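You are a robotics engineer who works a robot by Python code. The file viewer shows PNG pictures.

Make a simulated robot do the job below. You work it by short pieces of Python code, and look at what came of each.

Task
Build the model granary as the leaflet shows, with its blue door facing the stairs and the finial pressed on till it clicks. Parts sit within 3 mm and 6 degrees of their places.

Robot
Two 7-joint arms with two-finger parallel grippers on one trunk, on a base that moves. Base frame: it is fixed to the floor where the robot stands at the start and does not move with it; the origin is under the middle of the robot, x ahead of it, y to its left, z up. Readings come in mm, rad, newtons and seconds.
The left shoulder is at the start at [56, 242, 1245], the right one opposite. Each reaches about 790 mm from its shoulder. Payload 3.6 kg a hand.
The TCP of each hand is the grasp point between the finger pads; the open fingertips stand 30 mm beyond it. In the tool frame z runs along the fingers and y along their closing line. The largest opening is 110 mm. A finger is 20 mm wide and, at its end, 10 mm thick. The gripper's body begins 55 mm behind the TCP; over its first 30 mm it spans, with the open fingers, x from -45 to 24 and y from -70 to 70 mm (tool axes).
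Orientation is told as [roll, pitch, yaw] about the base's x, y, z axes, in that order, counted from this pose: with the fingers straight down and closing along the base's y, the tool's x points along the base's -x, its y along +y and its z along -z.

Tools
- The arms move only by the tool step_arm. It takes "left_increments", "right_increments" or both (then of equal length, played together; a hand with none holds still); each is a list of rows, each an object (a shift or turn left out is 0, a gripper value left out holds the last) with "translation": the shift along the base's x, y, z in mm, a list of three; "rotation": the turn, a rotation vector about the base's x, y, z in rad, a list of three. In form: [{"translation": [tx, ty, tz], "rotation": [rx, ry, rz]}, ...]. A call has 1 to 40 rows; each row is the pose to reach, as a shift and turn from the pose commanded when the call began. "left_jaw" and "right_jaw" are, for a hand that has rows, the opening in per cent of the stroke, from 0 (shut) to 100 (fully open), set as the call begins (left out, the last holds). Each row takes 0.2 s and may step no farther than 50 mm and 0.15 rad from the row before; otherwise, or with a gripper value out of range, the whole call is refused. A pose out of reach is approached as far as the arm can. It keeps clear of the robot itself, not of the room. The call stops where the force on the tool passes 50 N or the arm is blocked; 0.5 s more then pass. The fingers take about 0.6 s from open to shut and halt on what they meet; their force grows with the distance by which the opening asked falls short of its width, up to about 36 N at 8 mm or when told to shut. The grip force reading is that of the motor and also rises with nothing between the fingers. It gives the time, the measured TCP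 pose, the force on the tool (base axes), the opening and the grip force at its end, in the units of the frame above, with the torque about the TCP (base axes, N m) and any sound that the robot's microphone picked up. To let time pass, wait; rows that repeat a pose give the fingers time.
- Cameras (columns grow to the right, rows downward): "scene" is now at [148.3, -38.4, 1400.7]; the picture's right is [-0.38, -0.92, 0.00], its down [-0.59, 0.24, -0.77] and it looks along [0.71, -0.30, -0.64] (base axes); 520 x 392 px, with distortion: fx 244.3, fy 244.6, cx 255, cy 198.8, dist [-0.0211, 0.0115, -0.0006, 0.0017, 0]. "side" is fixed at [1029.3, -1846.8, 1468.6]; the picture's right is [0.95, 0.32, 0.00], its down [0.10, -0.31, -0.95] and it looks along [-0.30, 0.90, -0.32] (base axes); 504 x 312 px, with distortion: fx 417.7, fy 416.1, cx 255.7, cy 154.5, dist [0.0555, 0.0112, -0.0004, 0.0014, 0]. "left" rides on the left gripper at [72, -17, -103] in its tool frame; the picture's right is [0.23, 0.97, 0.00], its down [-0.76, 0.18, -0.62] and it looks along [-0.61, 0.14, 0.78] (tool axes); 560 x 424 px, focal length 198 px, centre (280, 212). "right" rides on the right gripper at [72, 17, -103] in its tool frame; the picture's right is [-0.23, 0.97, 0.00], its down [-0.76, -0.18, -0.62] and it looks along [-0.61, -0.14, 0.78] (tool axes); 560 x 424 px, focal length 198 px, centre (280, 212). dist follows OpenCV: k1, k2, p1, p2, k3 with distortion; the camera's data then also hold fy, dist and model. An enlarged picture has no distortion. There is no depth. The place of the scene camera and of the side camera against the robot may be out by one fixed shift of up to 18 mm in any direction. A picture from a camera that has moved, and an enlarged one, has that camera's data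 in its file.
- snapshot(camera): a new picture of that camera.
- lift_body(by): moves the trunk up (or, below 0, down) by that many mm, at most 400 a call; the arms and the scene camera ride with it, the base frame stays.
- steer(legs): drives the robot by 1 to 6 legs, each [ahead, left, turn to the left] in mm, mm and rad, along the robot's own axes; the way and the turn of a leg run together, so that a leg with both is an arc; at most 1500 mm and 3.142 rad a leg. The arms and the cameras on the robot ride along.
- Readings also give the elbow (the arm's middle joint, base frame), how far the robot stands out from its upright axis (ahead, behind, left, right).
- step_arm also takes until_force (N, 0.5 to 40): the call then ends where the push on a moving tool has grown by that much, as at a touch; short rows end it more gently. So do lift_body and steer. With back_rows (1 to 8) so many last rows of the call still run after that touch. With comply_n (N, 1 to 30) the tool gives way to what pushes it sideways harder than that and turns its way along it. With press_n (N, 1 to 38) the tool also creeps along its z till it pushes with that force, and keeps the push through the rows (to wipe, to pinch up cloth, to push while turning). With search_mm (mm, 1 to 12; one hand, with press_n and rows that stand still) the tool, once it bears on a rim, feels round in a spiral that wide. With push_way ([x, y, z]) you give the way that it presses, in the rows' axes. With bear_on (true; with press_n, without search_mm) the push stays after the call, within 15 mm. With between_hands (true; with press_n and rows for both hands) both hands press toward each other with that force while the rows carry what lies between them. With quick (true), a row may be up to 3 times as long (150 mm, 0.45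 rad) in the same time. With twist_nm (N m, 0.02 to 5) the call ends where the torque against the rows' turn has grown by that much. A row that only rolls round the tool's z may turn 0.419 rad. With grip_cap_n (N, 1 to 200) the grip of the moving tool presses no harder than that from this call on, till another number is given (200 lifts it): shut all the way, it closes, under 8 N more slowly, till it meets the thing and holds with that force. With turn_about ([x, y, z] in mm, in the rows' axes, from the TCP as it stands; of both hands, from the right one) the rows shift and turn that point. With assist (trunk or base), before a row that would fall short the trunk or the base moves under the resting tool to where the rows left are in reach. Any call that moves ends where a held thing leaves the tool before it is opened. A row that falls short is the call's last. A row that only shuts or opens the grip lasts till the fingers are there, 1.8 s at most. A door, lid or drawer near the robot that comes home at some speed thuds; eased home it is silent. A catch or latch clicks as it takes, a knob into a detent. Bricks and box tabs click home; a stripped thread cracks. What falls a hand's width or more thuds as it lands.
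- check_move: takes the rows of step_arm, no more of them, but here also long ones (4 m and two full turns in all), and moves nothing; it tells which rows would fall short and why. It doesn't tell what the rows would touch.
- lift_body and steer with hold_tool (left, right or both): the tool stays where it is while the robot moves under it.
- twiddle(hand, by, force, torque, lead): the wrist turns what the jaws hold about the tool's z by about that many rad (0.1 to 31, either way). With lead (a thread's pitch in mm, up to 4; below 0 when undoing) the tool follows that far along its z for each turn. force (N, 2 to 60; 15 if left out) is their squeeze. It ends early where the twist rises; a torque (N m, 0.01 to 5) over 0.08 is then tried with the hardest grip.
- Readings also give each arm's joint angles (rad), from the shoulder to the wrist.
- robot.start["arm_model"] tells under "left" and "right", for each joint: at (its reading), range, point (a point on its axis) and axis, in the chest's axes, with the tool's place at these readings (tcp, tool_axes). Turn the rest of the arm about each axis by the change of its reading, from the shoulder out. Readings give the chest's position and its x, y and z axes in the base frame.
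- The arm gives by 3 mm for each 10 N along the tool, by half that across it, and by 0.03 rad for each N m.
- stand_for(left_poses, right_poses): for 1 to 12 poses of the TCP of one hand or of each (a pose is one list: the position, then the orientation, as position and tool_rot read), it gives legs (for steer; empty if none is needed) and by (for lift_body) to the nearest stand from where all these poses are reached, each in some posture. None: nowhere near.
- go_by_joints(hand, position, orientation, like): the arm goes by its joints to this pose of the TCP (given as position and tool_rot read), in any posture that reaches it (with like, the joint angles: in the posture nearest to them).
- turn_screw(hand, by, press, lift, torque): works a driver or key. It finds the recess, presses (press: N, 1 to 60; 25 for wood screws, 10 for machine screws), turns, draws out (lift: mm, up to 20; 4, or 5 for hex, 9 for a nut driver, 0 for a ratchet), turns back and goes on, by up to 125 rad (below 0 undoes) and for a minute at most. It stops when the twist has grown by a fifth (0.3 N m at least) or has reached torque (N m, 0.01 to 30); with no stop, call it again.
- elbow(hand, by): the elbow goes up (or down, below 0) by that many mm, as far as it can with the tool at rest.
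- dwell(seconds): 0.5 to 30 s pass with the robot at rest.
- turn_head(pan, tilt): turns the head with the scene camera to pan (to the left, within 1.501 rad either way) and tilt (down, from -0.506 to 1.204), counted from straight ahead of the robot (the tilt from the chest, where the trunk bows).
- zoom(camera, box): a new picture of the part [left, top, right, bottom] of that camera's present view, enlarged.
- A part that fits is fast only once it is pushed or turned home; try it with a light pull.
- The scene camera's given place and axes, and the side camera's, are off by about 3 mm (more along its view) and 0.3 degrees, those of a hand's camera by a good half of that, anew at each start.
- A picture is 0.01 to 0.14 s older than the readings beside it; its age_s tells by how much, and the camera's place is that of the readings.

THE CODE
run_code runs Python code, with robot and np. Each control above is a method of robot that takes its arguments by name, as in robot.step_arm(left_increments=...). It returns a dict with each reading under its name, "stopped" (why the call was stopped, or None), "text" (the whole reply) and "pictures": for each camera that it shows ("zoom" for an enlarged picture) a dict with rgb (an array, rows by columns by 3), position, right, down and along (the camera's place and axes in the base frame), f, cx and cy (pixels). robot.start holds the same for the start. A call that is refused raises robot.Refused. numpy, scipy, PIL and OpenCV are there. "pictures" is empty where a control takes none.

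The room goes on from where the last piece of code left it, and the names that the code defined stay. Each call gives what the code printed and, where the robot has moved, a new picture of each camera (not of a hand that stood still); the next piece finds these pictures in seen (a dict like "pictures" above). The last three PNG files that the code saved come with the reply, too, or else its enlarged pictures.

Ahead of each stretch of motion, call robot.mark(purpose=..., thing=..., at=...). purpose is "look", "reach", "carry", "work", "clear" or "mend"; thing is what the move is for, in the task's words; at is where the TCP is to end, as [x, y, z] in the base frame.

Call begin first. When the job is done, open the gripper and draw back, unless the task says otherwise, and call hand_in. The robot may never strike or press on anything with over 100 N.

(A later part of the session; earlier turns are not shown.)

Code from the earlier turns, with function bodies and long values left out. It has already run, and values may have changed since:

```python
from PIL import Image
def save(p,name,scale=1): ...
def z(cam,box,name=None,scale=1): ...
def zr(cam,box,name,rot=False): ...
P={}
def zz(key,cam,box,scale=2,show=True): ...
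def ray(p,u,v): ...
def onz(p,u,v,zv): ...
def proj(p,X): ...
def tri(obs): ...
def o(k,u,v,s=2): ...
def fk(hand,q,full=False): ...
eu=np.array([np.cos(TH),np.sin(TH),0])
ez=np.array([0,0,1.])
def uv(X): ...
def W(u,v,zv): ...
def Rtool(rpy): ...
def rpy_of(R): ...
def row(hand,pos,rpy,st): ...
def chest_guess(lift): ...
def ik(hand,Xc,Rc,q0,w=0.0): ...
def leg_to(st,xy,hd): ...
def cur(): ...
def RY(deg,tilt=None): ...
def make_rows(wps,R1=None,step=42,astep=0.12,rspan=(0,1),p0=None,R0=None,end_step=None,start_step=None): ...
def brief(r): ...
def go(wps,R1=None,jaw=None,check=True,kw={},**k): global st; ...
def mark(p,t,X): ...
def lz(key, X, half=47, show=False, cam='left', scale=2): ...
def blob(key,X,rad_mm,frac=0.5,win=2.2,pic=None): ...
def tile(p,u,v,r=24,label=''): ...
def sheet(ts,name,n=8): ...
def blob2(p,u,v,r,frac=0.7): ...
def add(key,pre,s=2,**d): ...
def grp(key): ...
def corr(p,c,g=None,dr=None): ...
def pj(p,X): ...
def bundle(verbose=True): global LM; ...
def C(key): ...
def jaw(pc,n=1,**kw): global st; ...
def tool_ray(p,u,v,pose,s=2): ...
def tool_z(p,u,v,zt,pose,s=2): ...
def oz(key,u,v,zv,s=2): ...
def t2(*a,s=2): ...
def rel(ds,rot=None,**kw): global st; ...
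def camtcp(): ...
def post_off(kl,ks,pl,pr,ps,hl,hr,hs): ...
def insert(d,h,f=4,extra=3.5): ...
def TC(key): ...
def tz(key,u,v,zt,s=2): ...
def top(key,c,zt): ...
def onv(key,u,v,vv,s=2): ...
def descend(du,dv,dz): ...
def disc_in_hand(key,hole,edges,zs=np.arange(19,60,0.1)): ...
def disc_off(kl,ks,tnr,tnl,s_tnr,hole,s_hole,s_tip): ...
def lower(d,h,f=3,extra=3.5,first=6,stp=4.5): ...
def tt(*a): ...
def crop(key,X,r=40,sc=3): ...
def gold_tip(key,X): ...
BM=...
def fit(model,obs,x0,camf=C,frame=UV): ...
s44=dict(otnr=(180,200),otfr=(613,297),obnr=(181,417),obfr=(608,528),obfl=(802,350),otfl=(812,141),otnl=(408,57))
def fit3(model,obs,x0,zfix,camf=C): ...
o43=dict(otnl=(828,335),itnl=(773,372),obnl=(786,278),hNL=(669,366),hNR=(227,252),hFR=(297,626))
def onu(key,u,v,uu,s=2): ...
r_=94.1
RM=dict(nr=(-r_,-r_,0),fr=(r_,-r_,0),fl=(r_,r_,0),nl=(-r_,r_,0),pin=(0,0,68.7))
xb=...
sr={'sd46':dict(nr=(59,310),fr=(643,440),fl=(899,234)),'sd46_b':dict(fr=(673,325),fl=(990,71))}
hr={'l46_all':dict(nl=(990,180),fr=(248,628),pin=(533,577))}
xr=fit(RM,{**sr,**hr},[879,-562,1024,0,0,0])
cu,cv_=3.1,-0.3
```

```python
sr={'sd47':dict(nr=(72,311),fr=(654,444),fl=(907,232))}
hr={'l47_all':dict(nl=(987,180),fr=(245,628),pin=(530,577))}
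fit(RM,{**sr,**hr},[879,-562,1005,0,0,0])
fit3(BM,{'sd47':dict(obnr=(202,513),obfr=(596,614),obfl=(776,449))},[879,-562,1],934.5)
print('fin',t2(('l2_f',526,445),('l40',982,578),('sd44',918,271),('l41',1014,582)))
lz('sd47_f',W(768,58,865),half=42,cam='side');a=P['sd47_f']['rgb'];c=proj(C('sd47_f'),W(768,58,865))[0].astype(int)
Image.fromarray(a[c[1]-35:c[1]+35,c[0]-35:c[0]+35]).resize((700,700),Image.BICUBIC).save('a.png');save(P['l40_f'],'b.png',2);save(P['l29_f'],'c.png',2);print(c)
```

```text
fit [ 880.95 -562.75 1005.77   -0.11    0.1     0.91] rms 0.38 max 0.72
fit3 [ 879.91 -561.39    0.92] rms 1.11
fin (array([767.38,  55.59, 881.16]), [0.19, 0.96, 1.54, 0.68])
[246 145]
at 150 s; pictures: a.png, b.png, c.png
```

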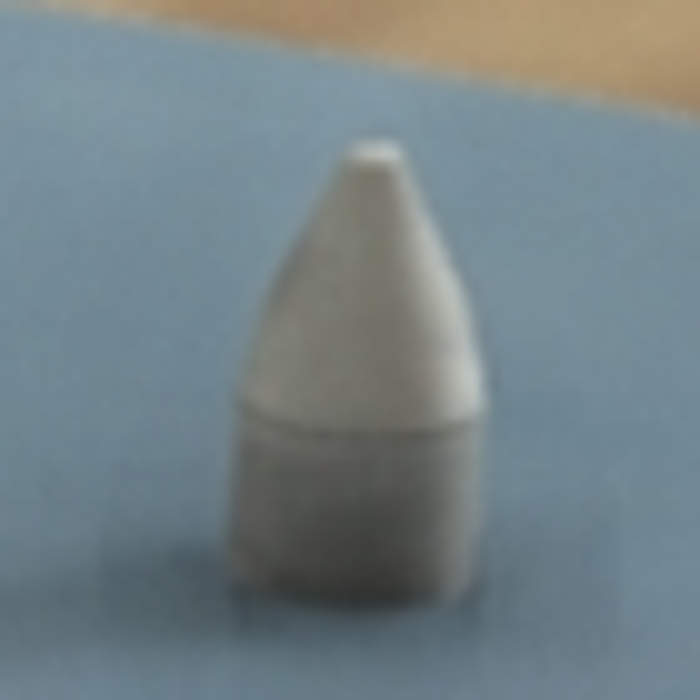

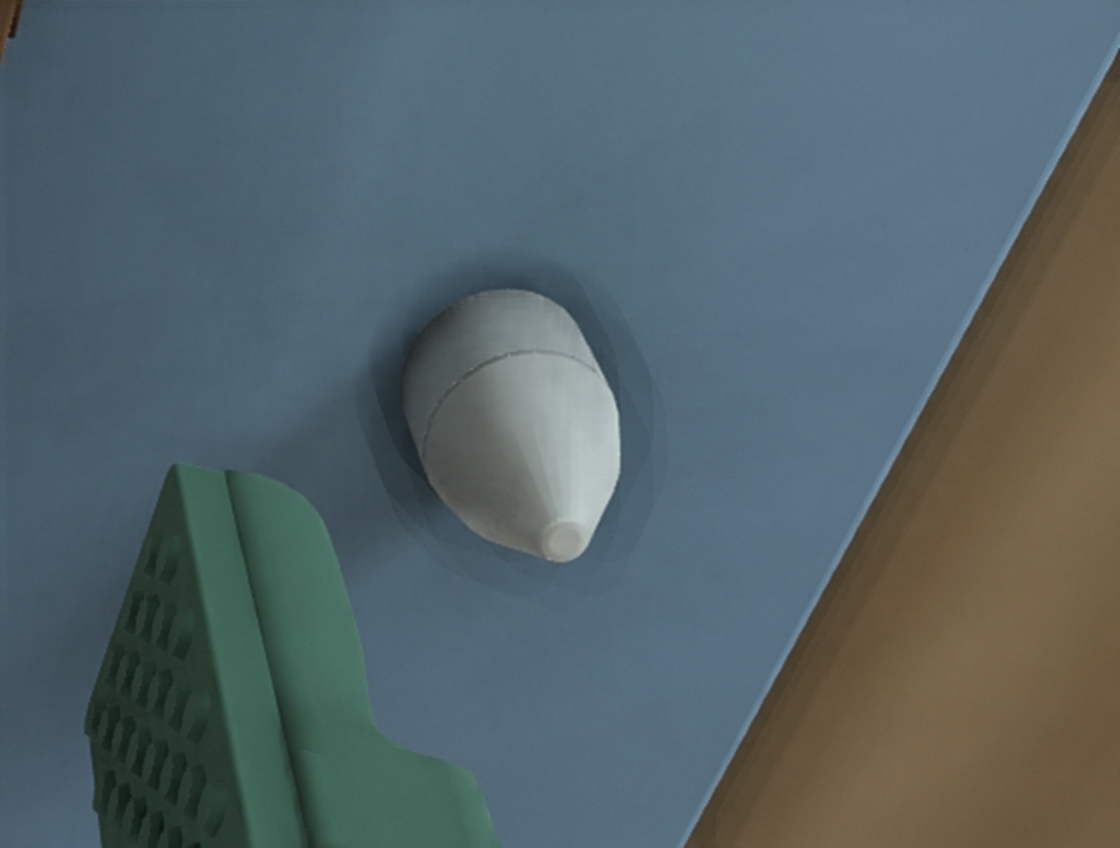

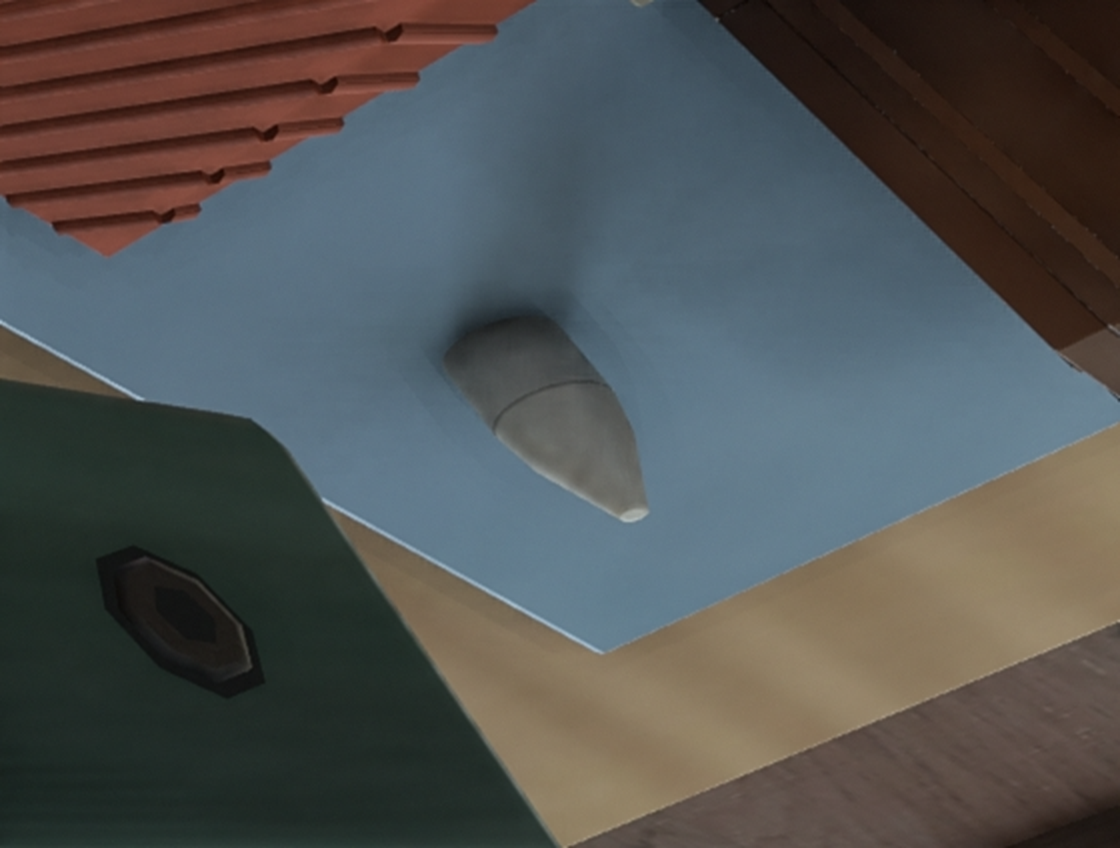

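```python
t=uv(cur()[0])
mark('clear','roof',W(t[0],t[1],1115))
jaw(36)
G=W(765,55.6,881.5)
mark('reach','finial',G)
go([W(t[0],t[1],1100),W(t[0]-2,t[1]+8,1118),W(850,-430,1112),W(800,-180,1030),W(770,25,955),W(765.5,54,928),W(765,55.6,908)],RY(0.5),end_step=5,start_step=10)
lz('l48',W(767.4,55.6,865),half=47,show=True);lz('sd48',W(879,-562,1000),half=52,cam='side',show=True)
```

```text
t 150.3 stopped None | uv [ 880.79 -562.8  1082.2 ] rot [ 0.06 -0.06  0.75] F [-0.46 -0.72  0.1 ] M [0.02 0.   0.  ] gap 39.3 0.0
   q [ 1.73  0.44 -1.2   0.72  2.14 -2.31  1.62] elbow [ 657.08 -390.44 1207.3 ] chest [ 214.13 -546.82 1194.2 ]
    left joints allow a turn about the tool's z of: [4.712, -1.571]
20 rows
t 155.3 stopped None | uv [764.54  54.88 906.7 ] rot [ 0.   -0.06  0.75] F [-0.69 -0.56 -0.4 ] M [ 0.01  0.03 -0.01] gap 39.3 0.1
   q [ 1.14  1.56 -1.5   0.7   2.39 -1.49  0.02] elbow [ 524.22  -84.54 1180.6 ] chest [ 213.82 -546.37 1193.7 ]
    left joints allow a turn about the tool's z of: [2.967, -2.967]
at 155 s; pictures: scene, left, side, l48.png, sd48.png
```

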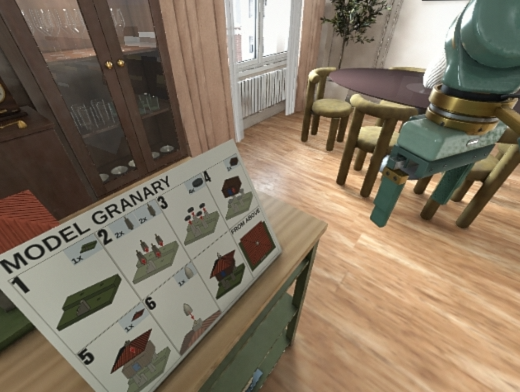

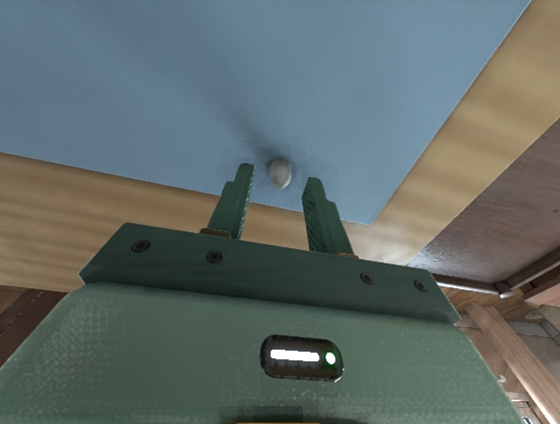

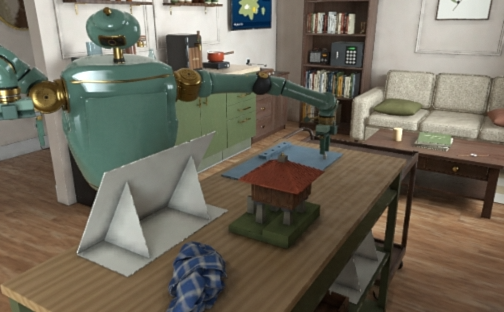

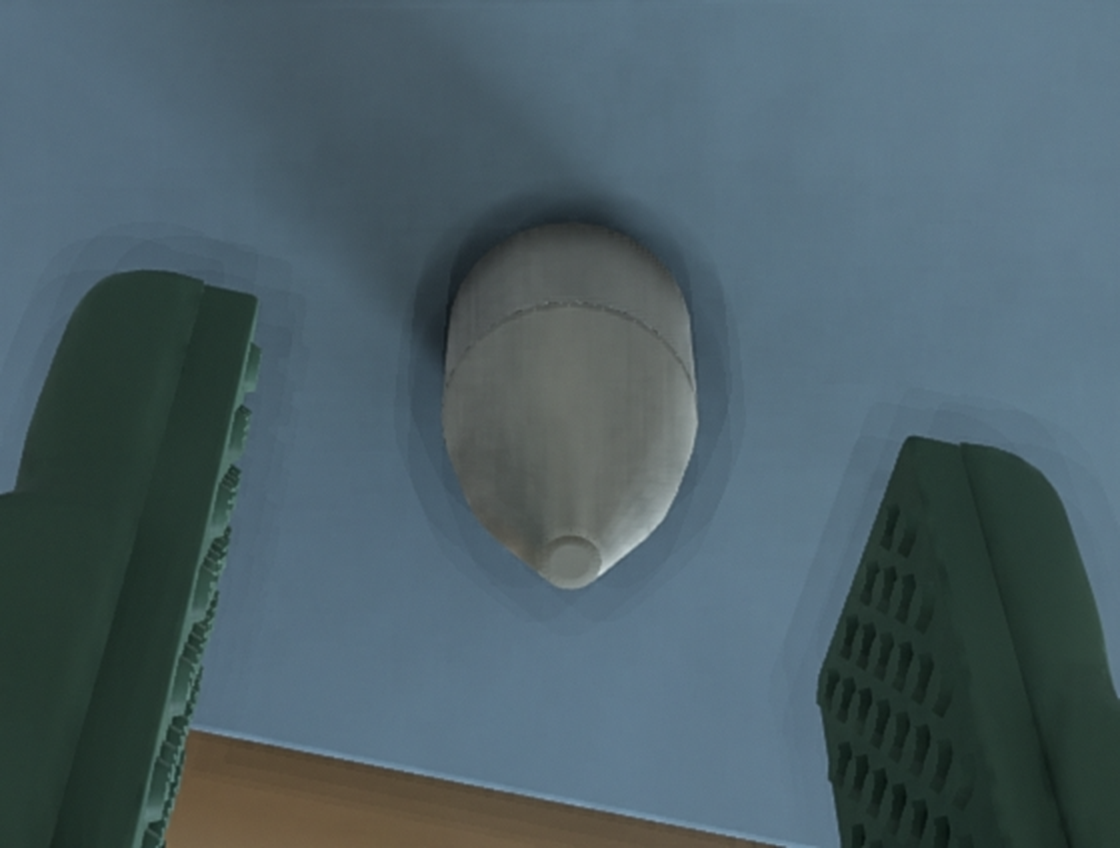

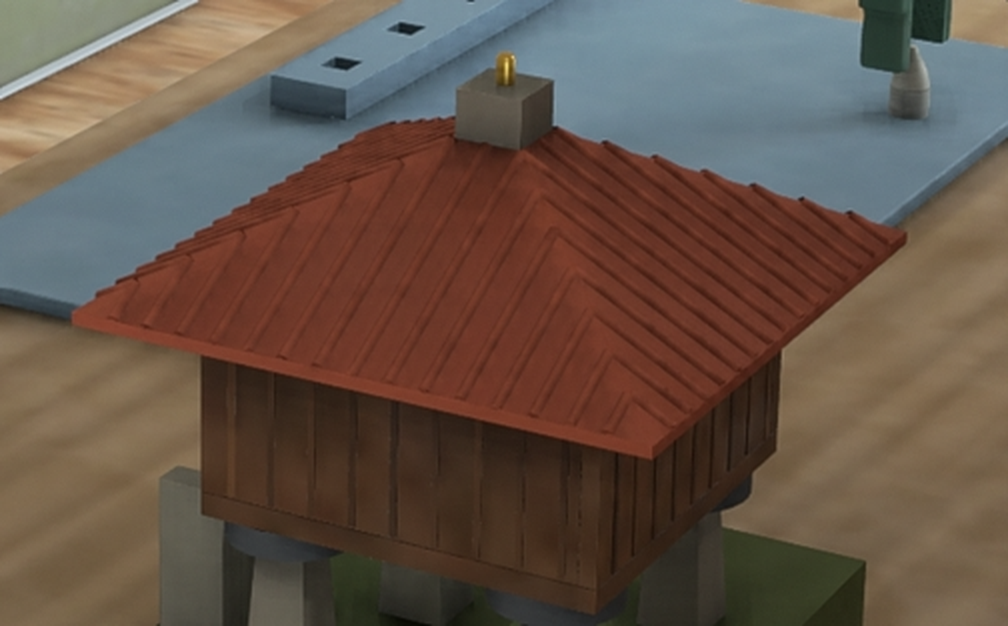

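```python
c=tz('l48',573,561,906.7-881.2);print(c,camtcp(),tz('l48',570,221,906.7-848.2),tz('l48',570,302,906.7-861.2),tz('l48',444,415,906.7-861.2),tz('l48',697,415,906.7-861.2))
dw=uv(cur()[1]@np.array([c[0]+2.0,c[1]-0.1,0]));print(dw)
assert np.linalg.norm(dw)<4
descend(dw[0]*.8,dw[1]*.8,25.5)
jaw(0)
lz('l49',W(767.4,55.6,865),half=47,show=True);lz('sd49',W(767.4,55.6,870),half=42,cam='side',show=True)
```

```text
[-4.14  1.65 25.5 ] [764.2   55.28 906.87] [ 4.17 -0.37 58.5 ] [ 3.98 -0.37 45.5 ] [-6.4  -7.08 45.5 ] [-2.36 10.33 45.5 ]
[2.11 1.58 0.  ]
t 156.5 stopped None | uv [766.77  55.47 881.7 ] rot [-0.17  0.11  0.7 ] F [-0.46  0.21  0.1 ] M [0.   0.   0.04] gap 39.3 0.0
   q [ 1.08  1.49 -1.52  0.59  2.46 -1.45 -0.06] elbow [ 535.17  -93.28 1162.3 ] chest [ 213.8  -546.27 1193.7 ]
    left joints allow a turn about the tool's z of: [2.967, -2.967]
t 157.1 stopped None | uv [767.06  55.54 881.2 ] rot [-0.17  0.11  0.7 ] F [-0.1  -0.02  0.3 ] M [-0.05  0.02  0.02] gap 17.1 36.1
   q [ 1.08  1.48 -1.52  0.58  2.46 -1.45 -0.06] elbow [ 535.82  -95.28 1159.  ] chest [ 213.82 -546.37 1193.7 ]
    left joints allow a turn about the tool's z of: [2.967, -2.967]
at 157 s; pictures: scene, left, side, l49.png, sd49.png
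```

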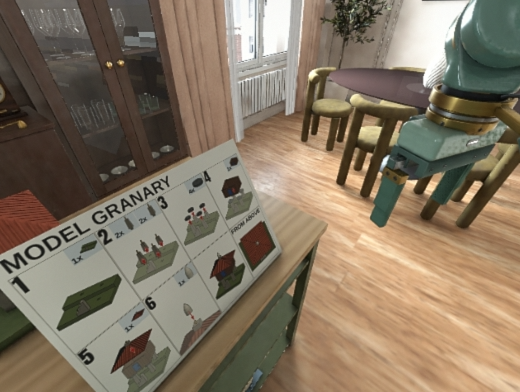

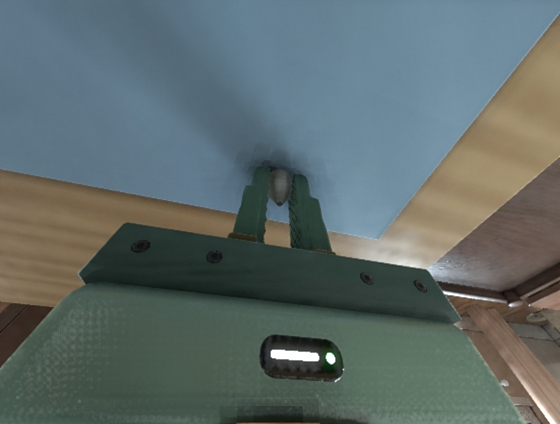

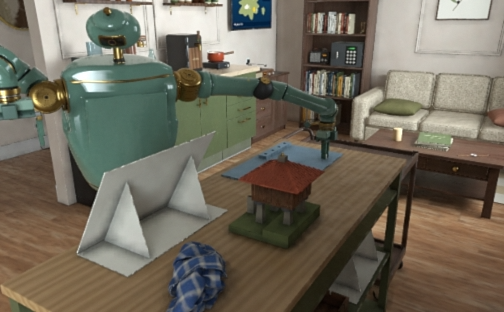

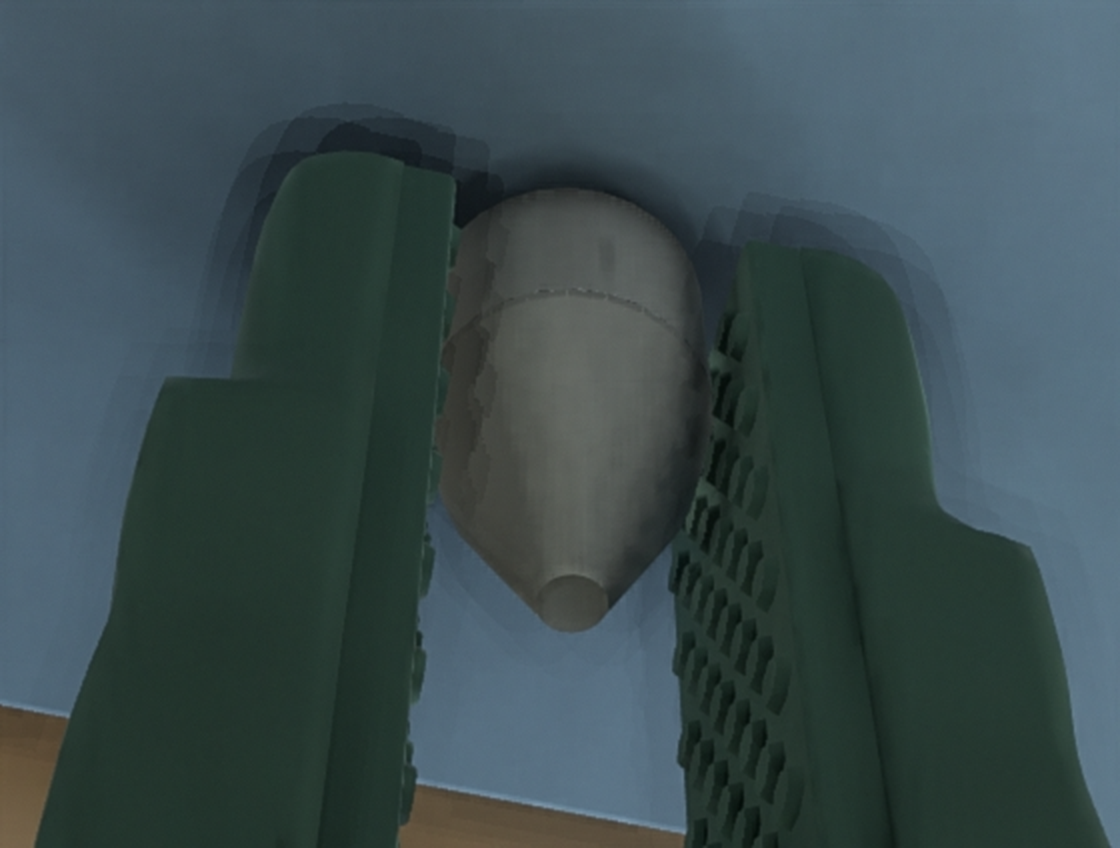

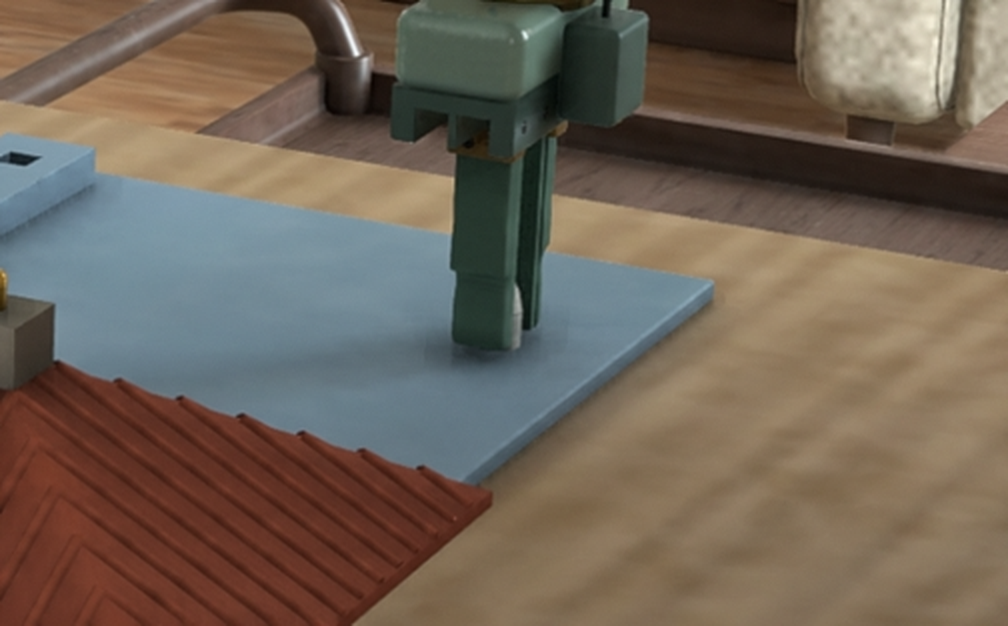

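```python
FH=tz('l49',572,603,0.0);print(FH,tz('l49',570,187,33),tz('l49',573,290,20))
t=uv(cur()[0]);H=np.array([880.7+FH[0],-562.7-FH[1]])
mark('carry','finial',W(*H,1098))
go([W(t[0],t[1]-1,905),W(t[0]+6,t[1]-40,975),W(810,-220,1080),W(860,-460,1132),W(H[0]-2,H[1]+10,1130),W(*H,1119)],RY(0.8),end_step=4,start_step=10)
print(H,camtcp())
lz('l50',W(881,-563,1078),half=47,show=True);lz('sd50',W(881,-563,1075),half=42,cam='side')
def cropsave(key,X,r,name,out=900):
    c=np.round(proj(C(key),X)[0]).astype(int);a=P[key]['rgb'][c[1]-r:c[1]+r,c[0]-r:c[0]+r]
    Image.fromarray(a).resize((out,out),Image.BICUBIC).save(name);sc=out/(2*r)
    return lambda u,v:(((u+.5)/sc+c[0]-r)*2-.5,((v+.5)/sc+c[1]-r)*2-.5)
m50=cropsave('sd50',W(881,-563,1078),75,'a.png')
```

```text
[-1.58  0.13  0.  ] [ 6.66 -1.9  33.  ] [ 6.5  -1.67 20.  ]
20 rows
t 161.6 stopped None | uv [ 878.27 -563.46 1119.7 ] rot [-0.17  0.11  0.7 ] F [-0.24  1.07  0.5 ] M [ 0.   -0.01  0.  ] gap 17.1 35.8
   q [ 1.83  0.41 -1.28  0.67  2.25 -2.36  1.64] elbow [ 654.34 -397.5  1235.3 ] chest [ 214.71 -547.61 1195.1 ]
    left joints allow a turn about the tool's z of: [4.887, -1.571]
[ 879.12 -562.83] [ 876.76 -563.13 1119.01]
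at 162 s; pictures: scene, left, side, l50.png, a.png
```

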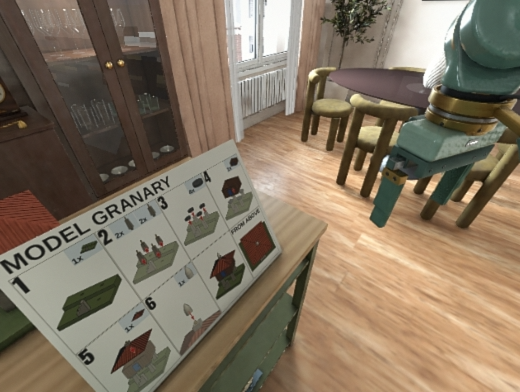

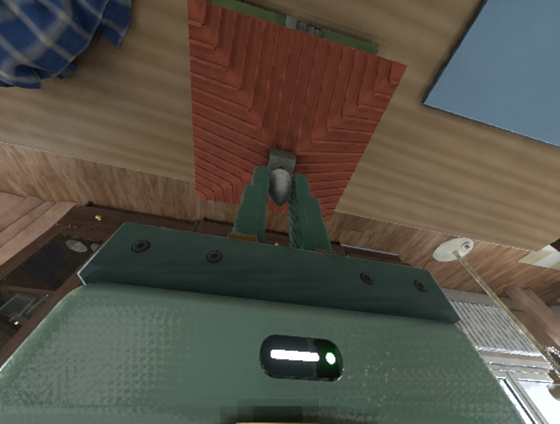

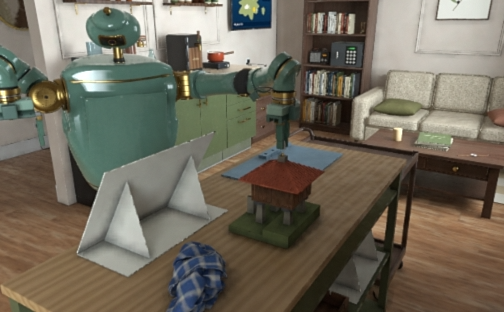

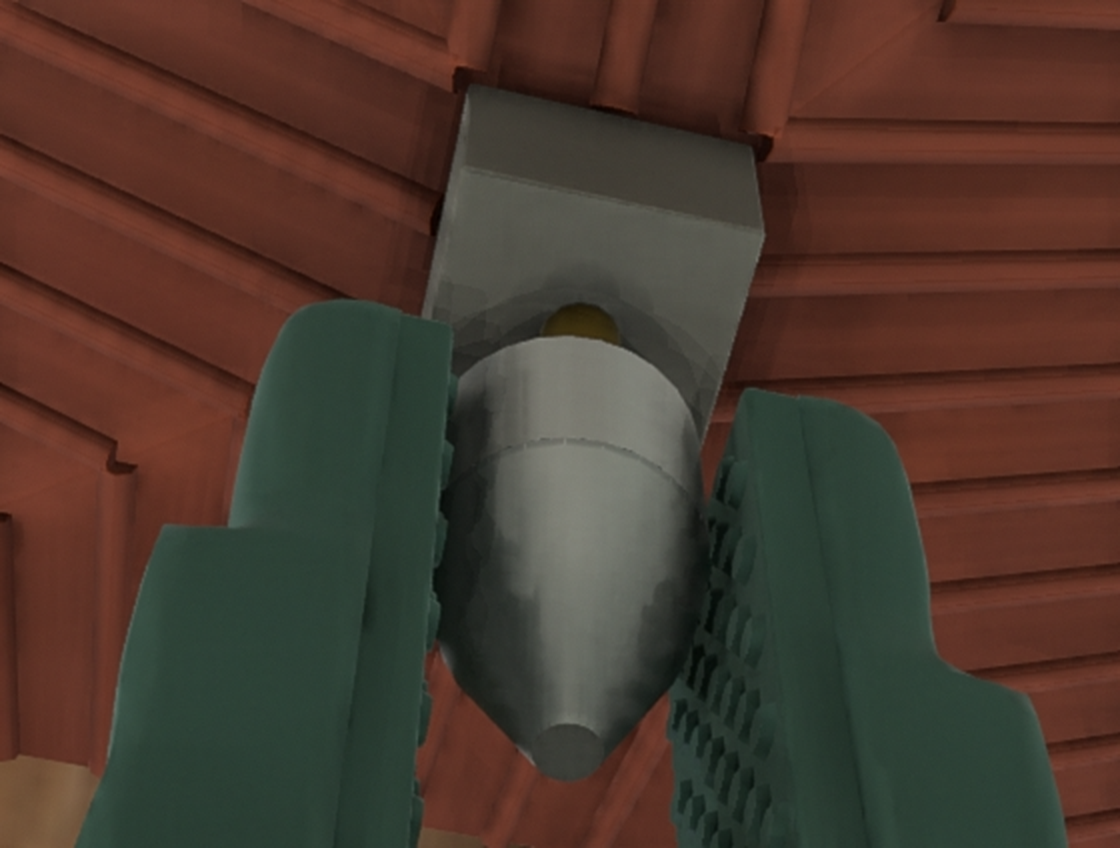

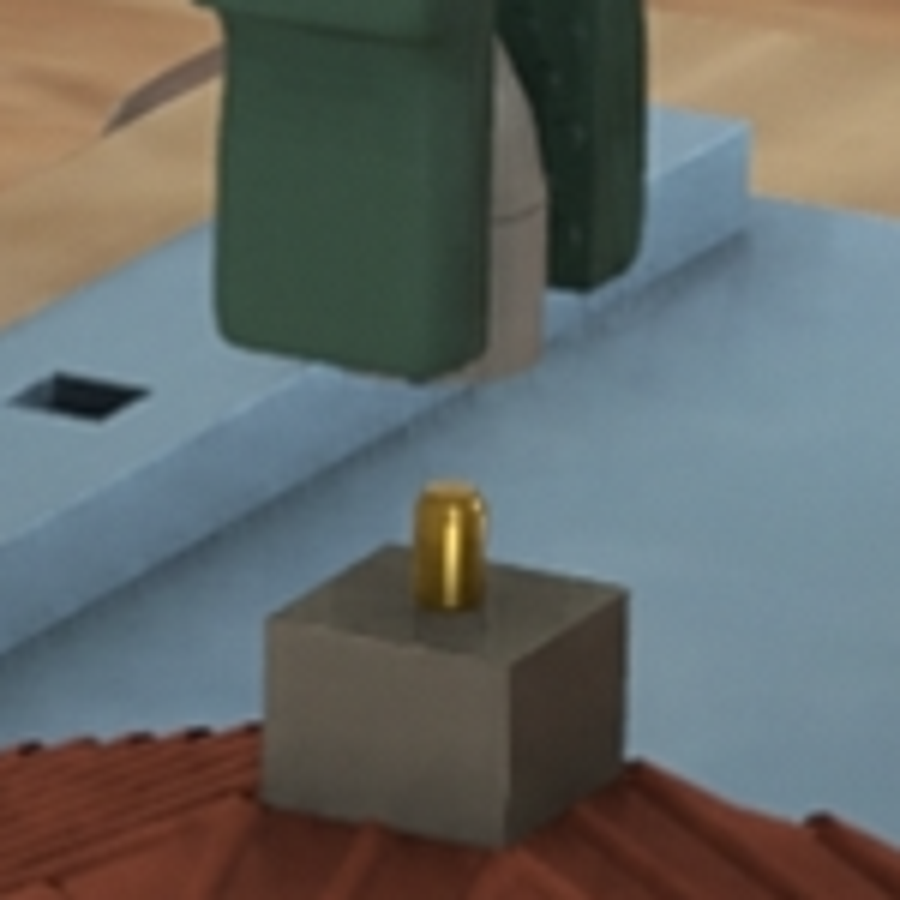

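```python
a,e=t2(('l50',465,165),('sd50',*m50(270,619)));print(a,e)
p1,p2=oz('l50',465,165,a[2]),oz('l50',765,234,a[2]);w=np.linalg.norm(p2-p1);pc=(p1+p2)/2+[w/2,0.17,0];print(pc,w)
zb=camtcp()[2]-33
zb2=onv('sd50',*m50(438,381),pc[1]-7.6);print(zb,zb2)
fn=oz('l50',570,336,zb);ft=oz('l50',569,751,zb+33);print('finial near edge',fn,'tip',ft,'centre',fn+[8.55,2.05,0])
# side view: compare the finial's right edge with the pin's axis
def lat(u,v,X):
    o_,d=ray(C('sd50'),*((np.array(m50(u,v))+.5)/2-.5));n=np.cross(d,ez);n/=np.linalg.norm(n);return (o_-X)@n,uv(n)
X=W(*pc);print(lat(451,560,X),lat(543,330,X),lat(547,210,X),lat(416,560,X),lat(486,560,X))
```

```text
[ 869.69 -572.35 1064.63] [0.06, 0.06]
[ 880.62 -561.22 1064.63] 21.847553039232643
1086.0056697731566 [ 882.38 -568.82 1085.89]
finial near edge [ 870.38 -564.62 1086.01] tip [ 878.62 -562.68 1119.01] centre [ 878.93 -562.57 1086.01]
(np.float64(-0.5092909062238593), array([ 0.89,  0.46, -0.  ])) (np.float64(6.34785388899834), array([ 0.89,  0.45, -0.  ])) (np.float64(6.402321213916197), array([ 0.89,  0.45, -0.  ])) (np.float64(-3.3131355095495776), array([ 0.89,  0.46, -0.  ])) (np.float64(2.2935998720616664), array([ 0.89,  0.45, -0.  ]))
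at 162 s; pictures: none, as the robot has not moved
```

```python
cu,cv_=1.7,1.3
rel([(cu*.7,cv_*.7,-2.5)]+[(cu,cv_,-zv) for zv in (5.5,8.5,11,13,15,17,19,21,23)],until_force=3)
print(camtcp())
lz('l51',W(881,-563,1072),half=47,show=True);lz('sd51',W(881,-563,1075),half=42,cam='side');m51=cropsave('sd51',W(881,-563,1078),75,'a.png')
```

```text
t 164.2 stopped stopped in row 10 (left hand): the force on the tool changed by as much as was asked; the commanded pose now lies on the row's line, as far along as the tool got | uv [ 881.09 -563.25 1098.7 ] rot [0.17 0.11 0.75] F [-1.25 -0.38 -1.1 ] M [ 0.06 -0.01  0.02] gap 17.1 36.5
   q [ 1.78  0.43 -1.28  0.7   2.21 -2.31  1.61] elbow [ 654.35 -391.96 1224.3 ] chest [ 214.76 -547.8  1195.  ]
    left joints allow a turn about the tool's z of: [4.887, -1.571] | heard: snap | stopped in row 10 (left hand): the force on the tool changed by as much as was asked; the commanded pose now lies on the row's line, as far along as the tool got
[ 878.62 -562.64 1098.01]
at 164 s; pictures: scene, left, side, l51.png, a.png
```

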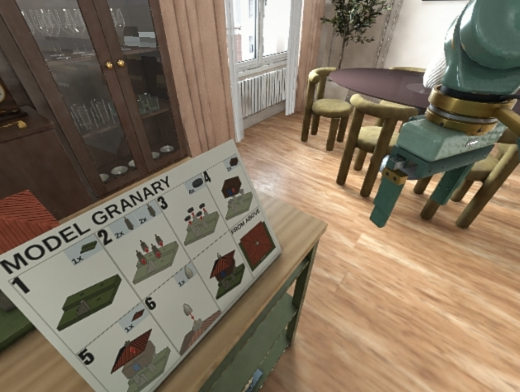

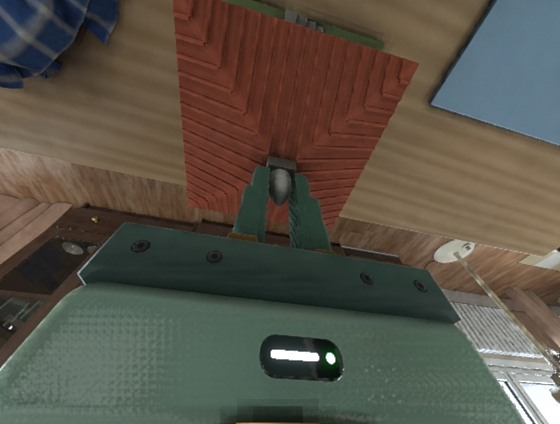

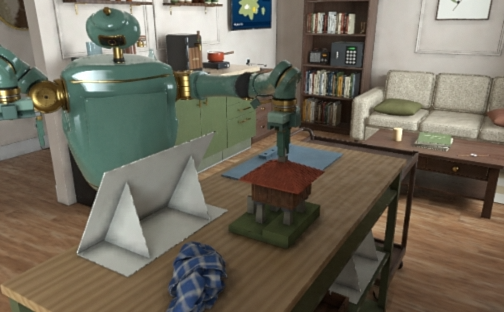

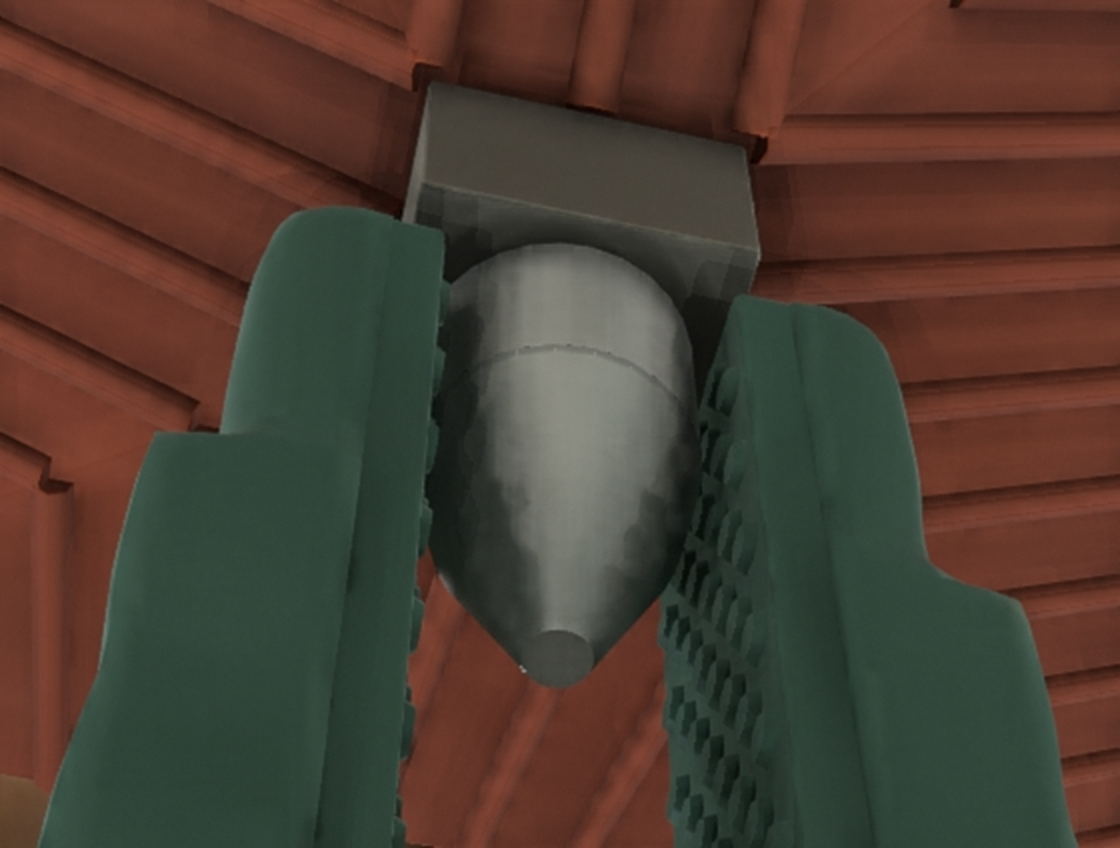

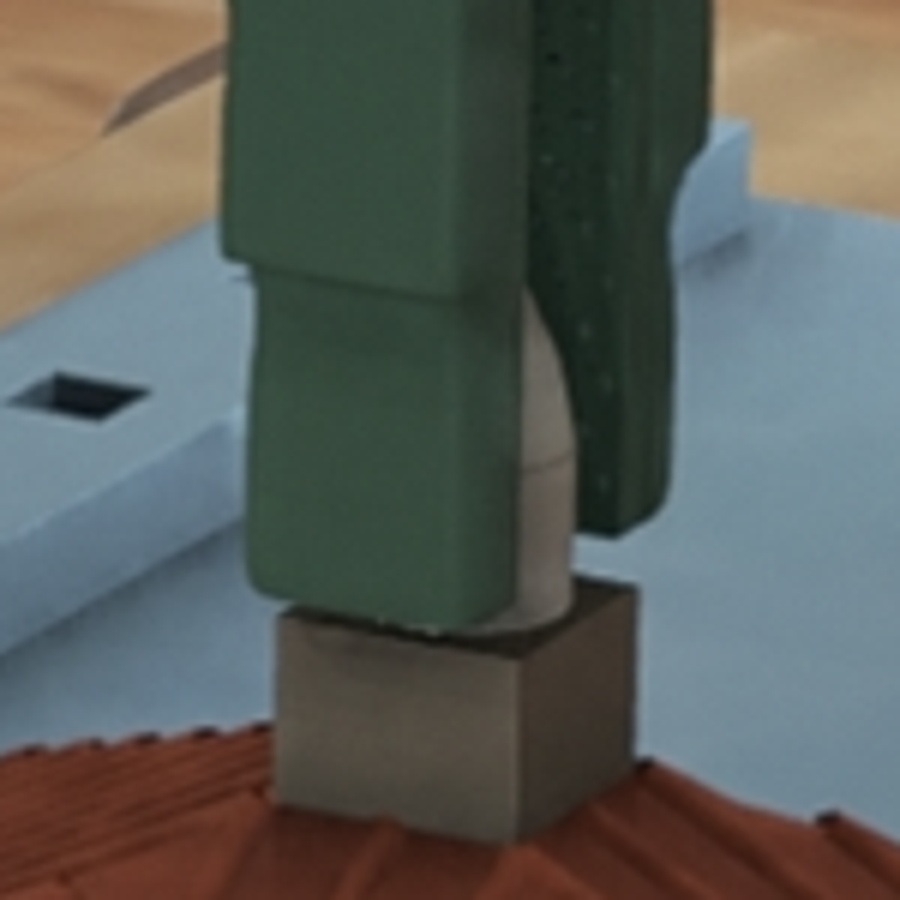

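```python
t=uv(cur()[0])
mark('work','finial',W(t[0],t[1],t[2]))
rel([(0,0,-1),(0,0,-2),(0,0,-3),(0,0,-4)],until_force=8)
lz('sd52',W(881,-563,1075),half=42,cam='side');m52=cropsave('sd52',W(881,-563,1078),75,'a.png')
rel([(0,0,1.2),(0,0,2.4),(0,0,3.2)])
lz('sd53',W(881,-563,1075),half=42,cam='side');m53=cropsave('sd53',W(881,-563,1078),75,'b.png')
```

```text
t 165.3 stopped None | uv [ 880.94 -563.49 1098.4 ] rot [0.17 0.06 0.75] F [ 1.8  -0.73  5.3 ] M [0.11 0.03 0.02] gap 17.1 35.9
   q [ 1.78  0.43 -1.28  0.7   2.21 -2.31  1.61] elbow [ 654.12 -391.4  1220.4 ] chest [ 214.37 -547.89 1195.1 ]
    left joints allow a turn about the tool's z of: [4.712, -1.571]
t 166.3 stopped None | uv [ 880.13 -561.21 1099.5 ] rot [-0.23  0.17  0.64] F [-1.25 -0.38 -1.6 ] M [-0.04  0.05  0.  ] gap 17.1 36.1
   q [ 1.78  0.43 -1.27  0.7   2.21 -2.31  1.61] elbow [ 656.19 -391.97 1220.4 ] chest [ 214.44 -547.77 1195.  ]
    left joints allow a turn about the tool's z of: [4.887, -1.571]
at 166 s; pictures: scene, side, a.png, b.png
```

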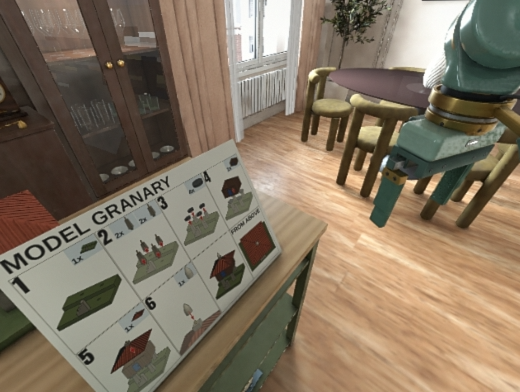

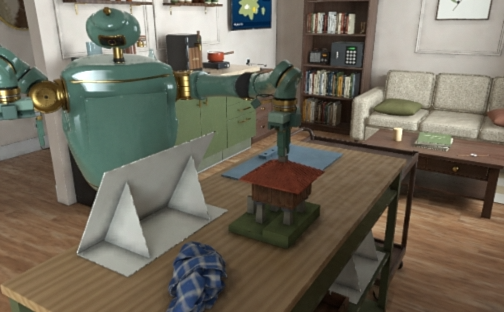

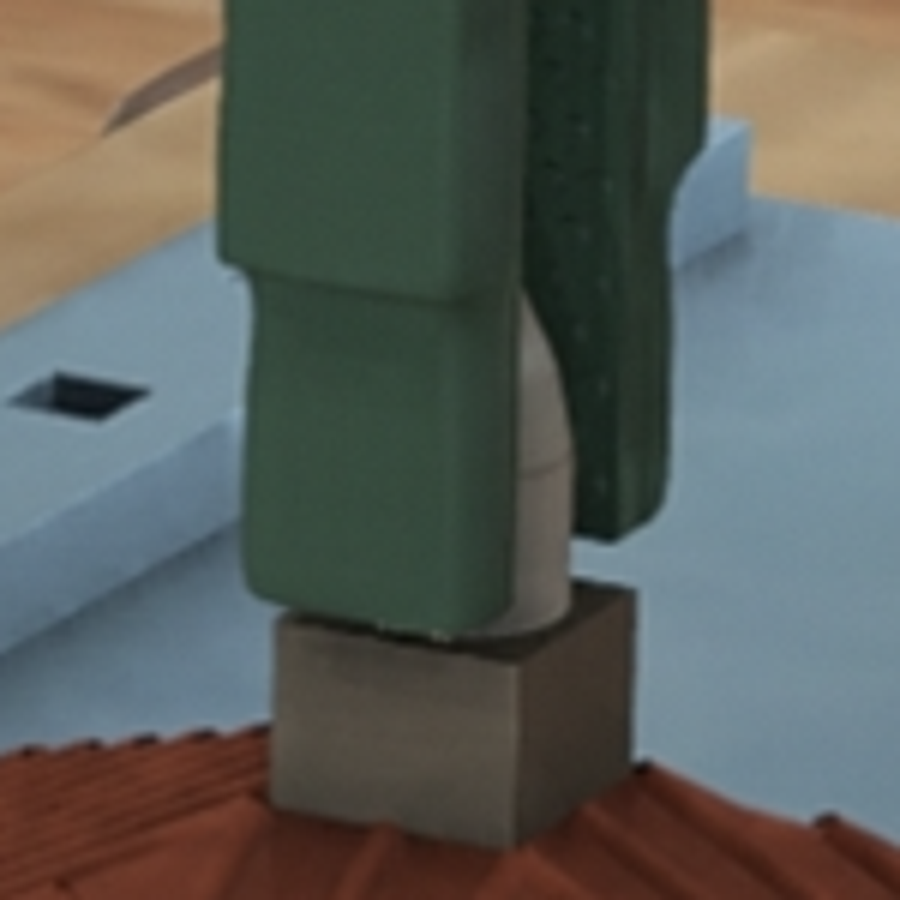

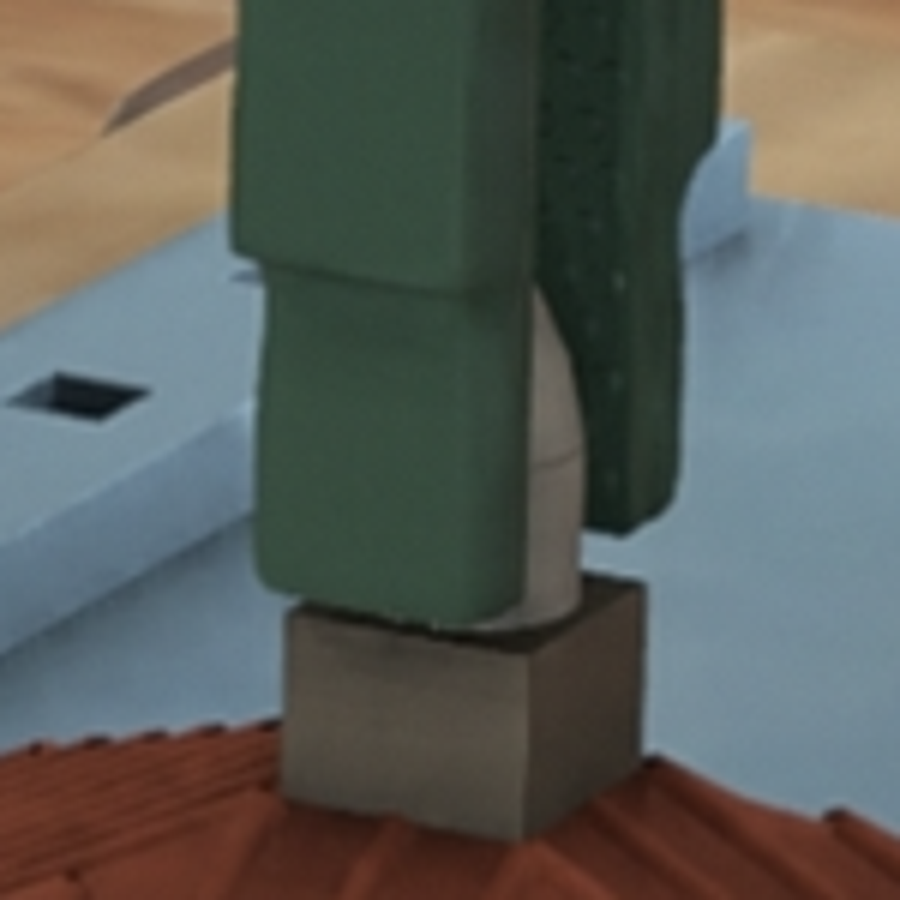

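```python
lz('l53_all',W(850,-562,1000),half=170,show=True);lz('sd53_all',W(879,-562,955),half=75,cam='side',show=True);lz('sd53_r',W(879,-562,1000),half=52,cam='side',show=True)
```

```text
at 166 s; pictures: l53_all.png, sd53_all.png, sd53_r.png
```

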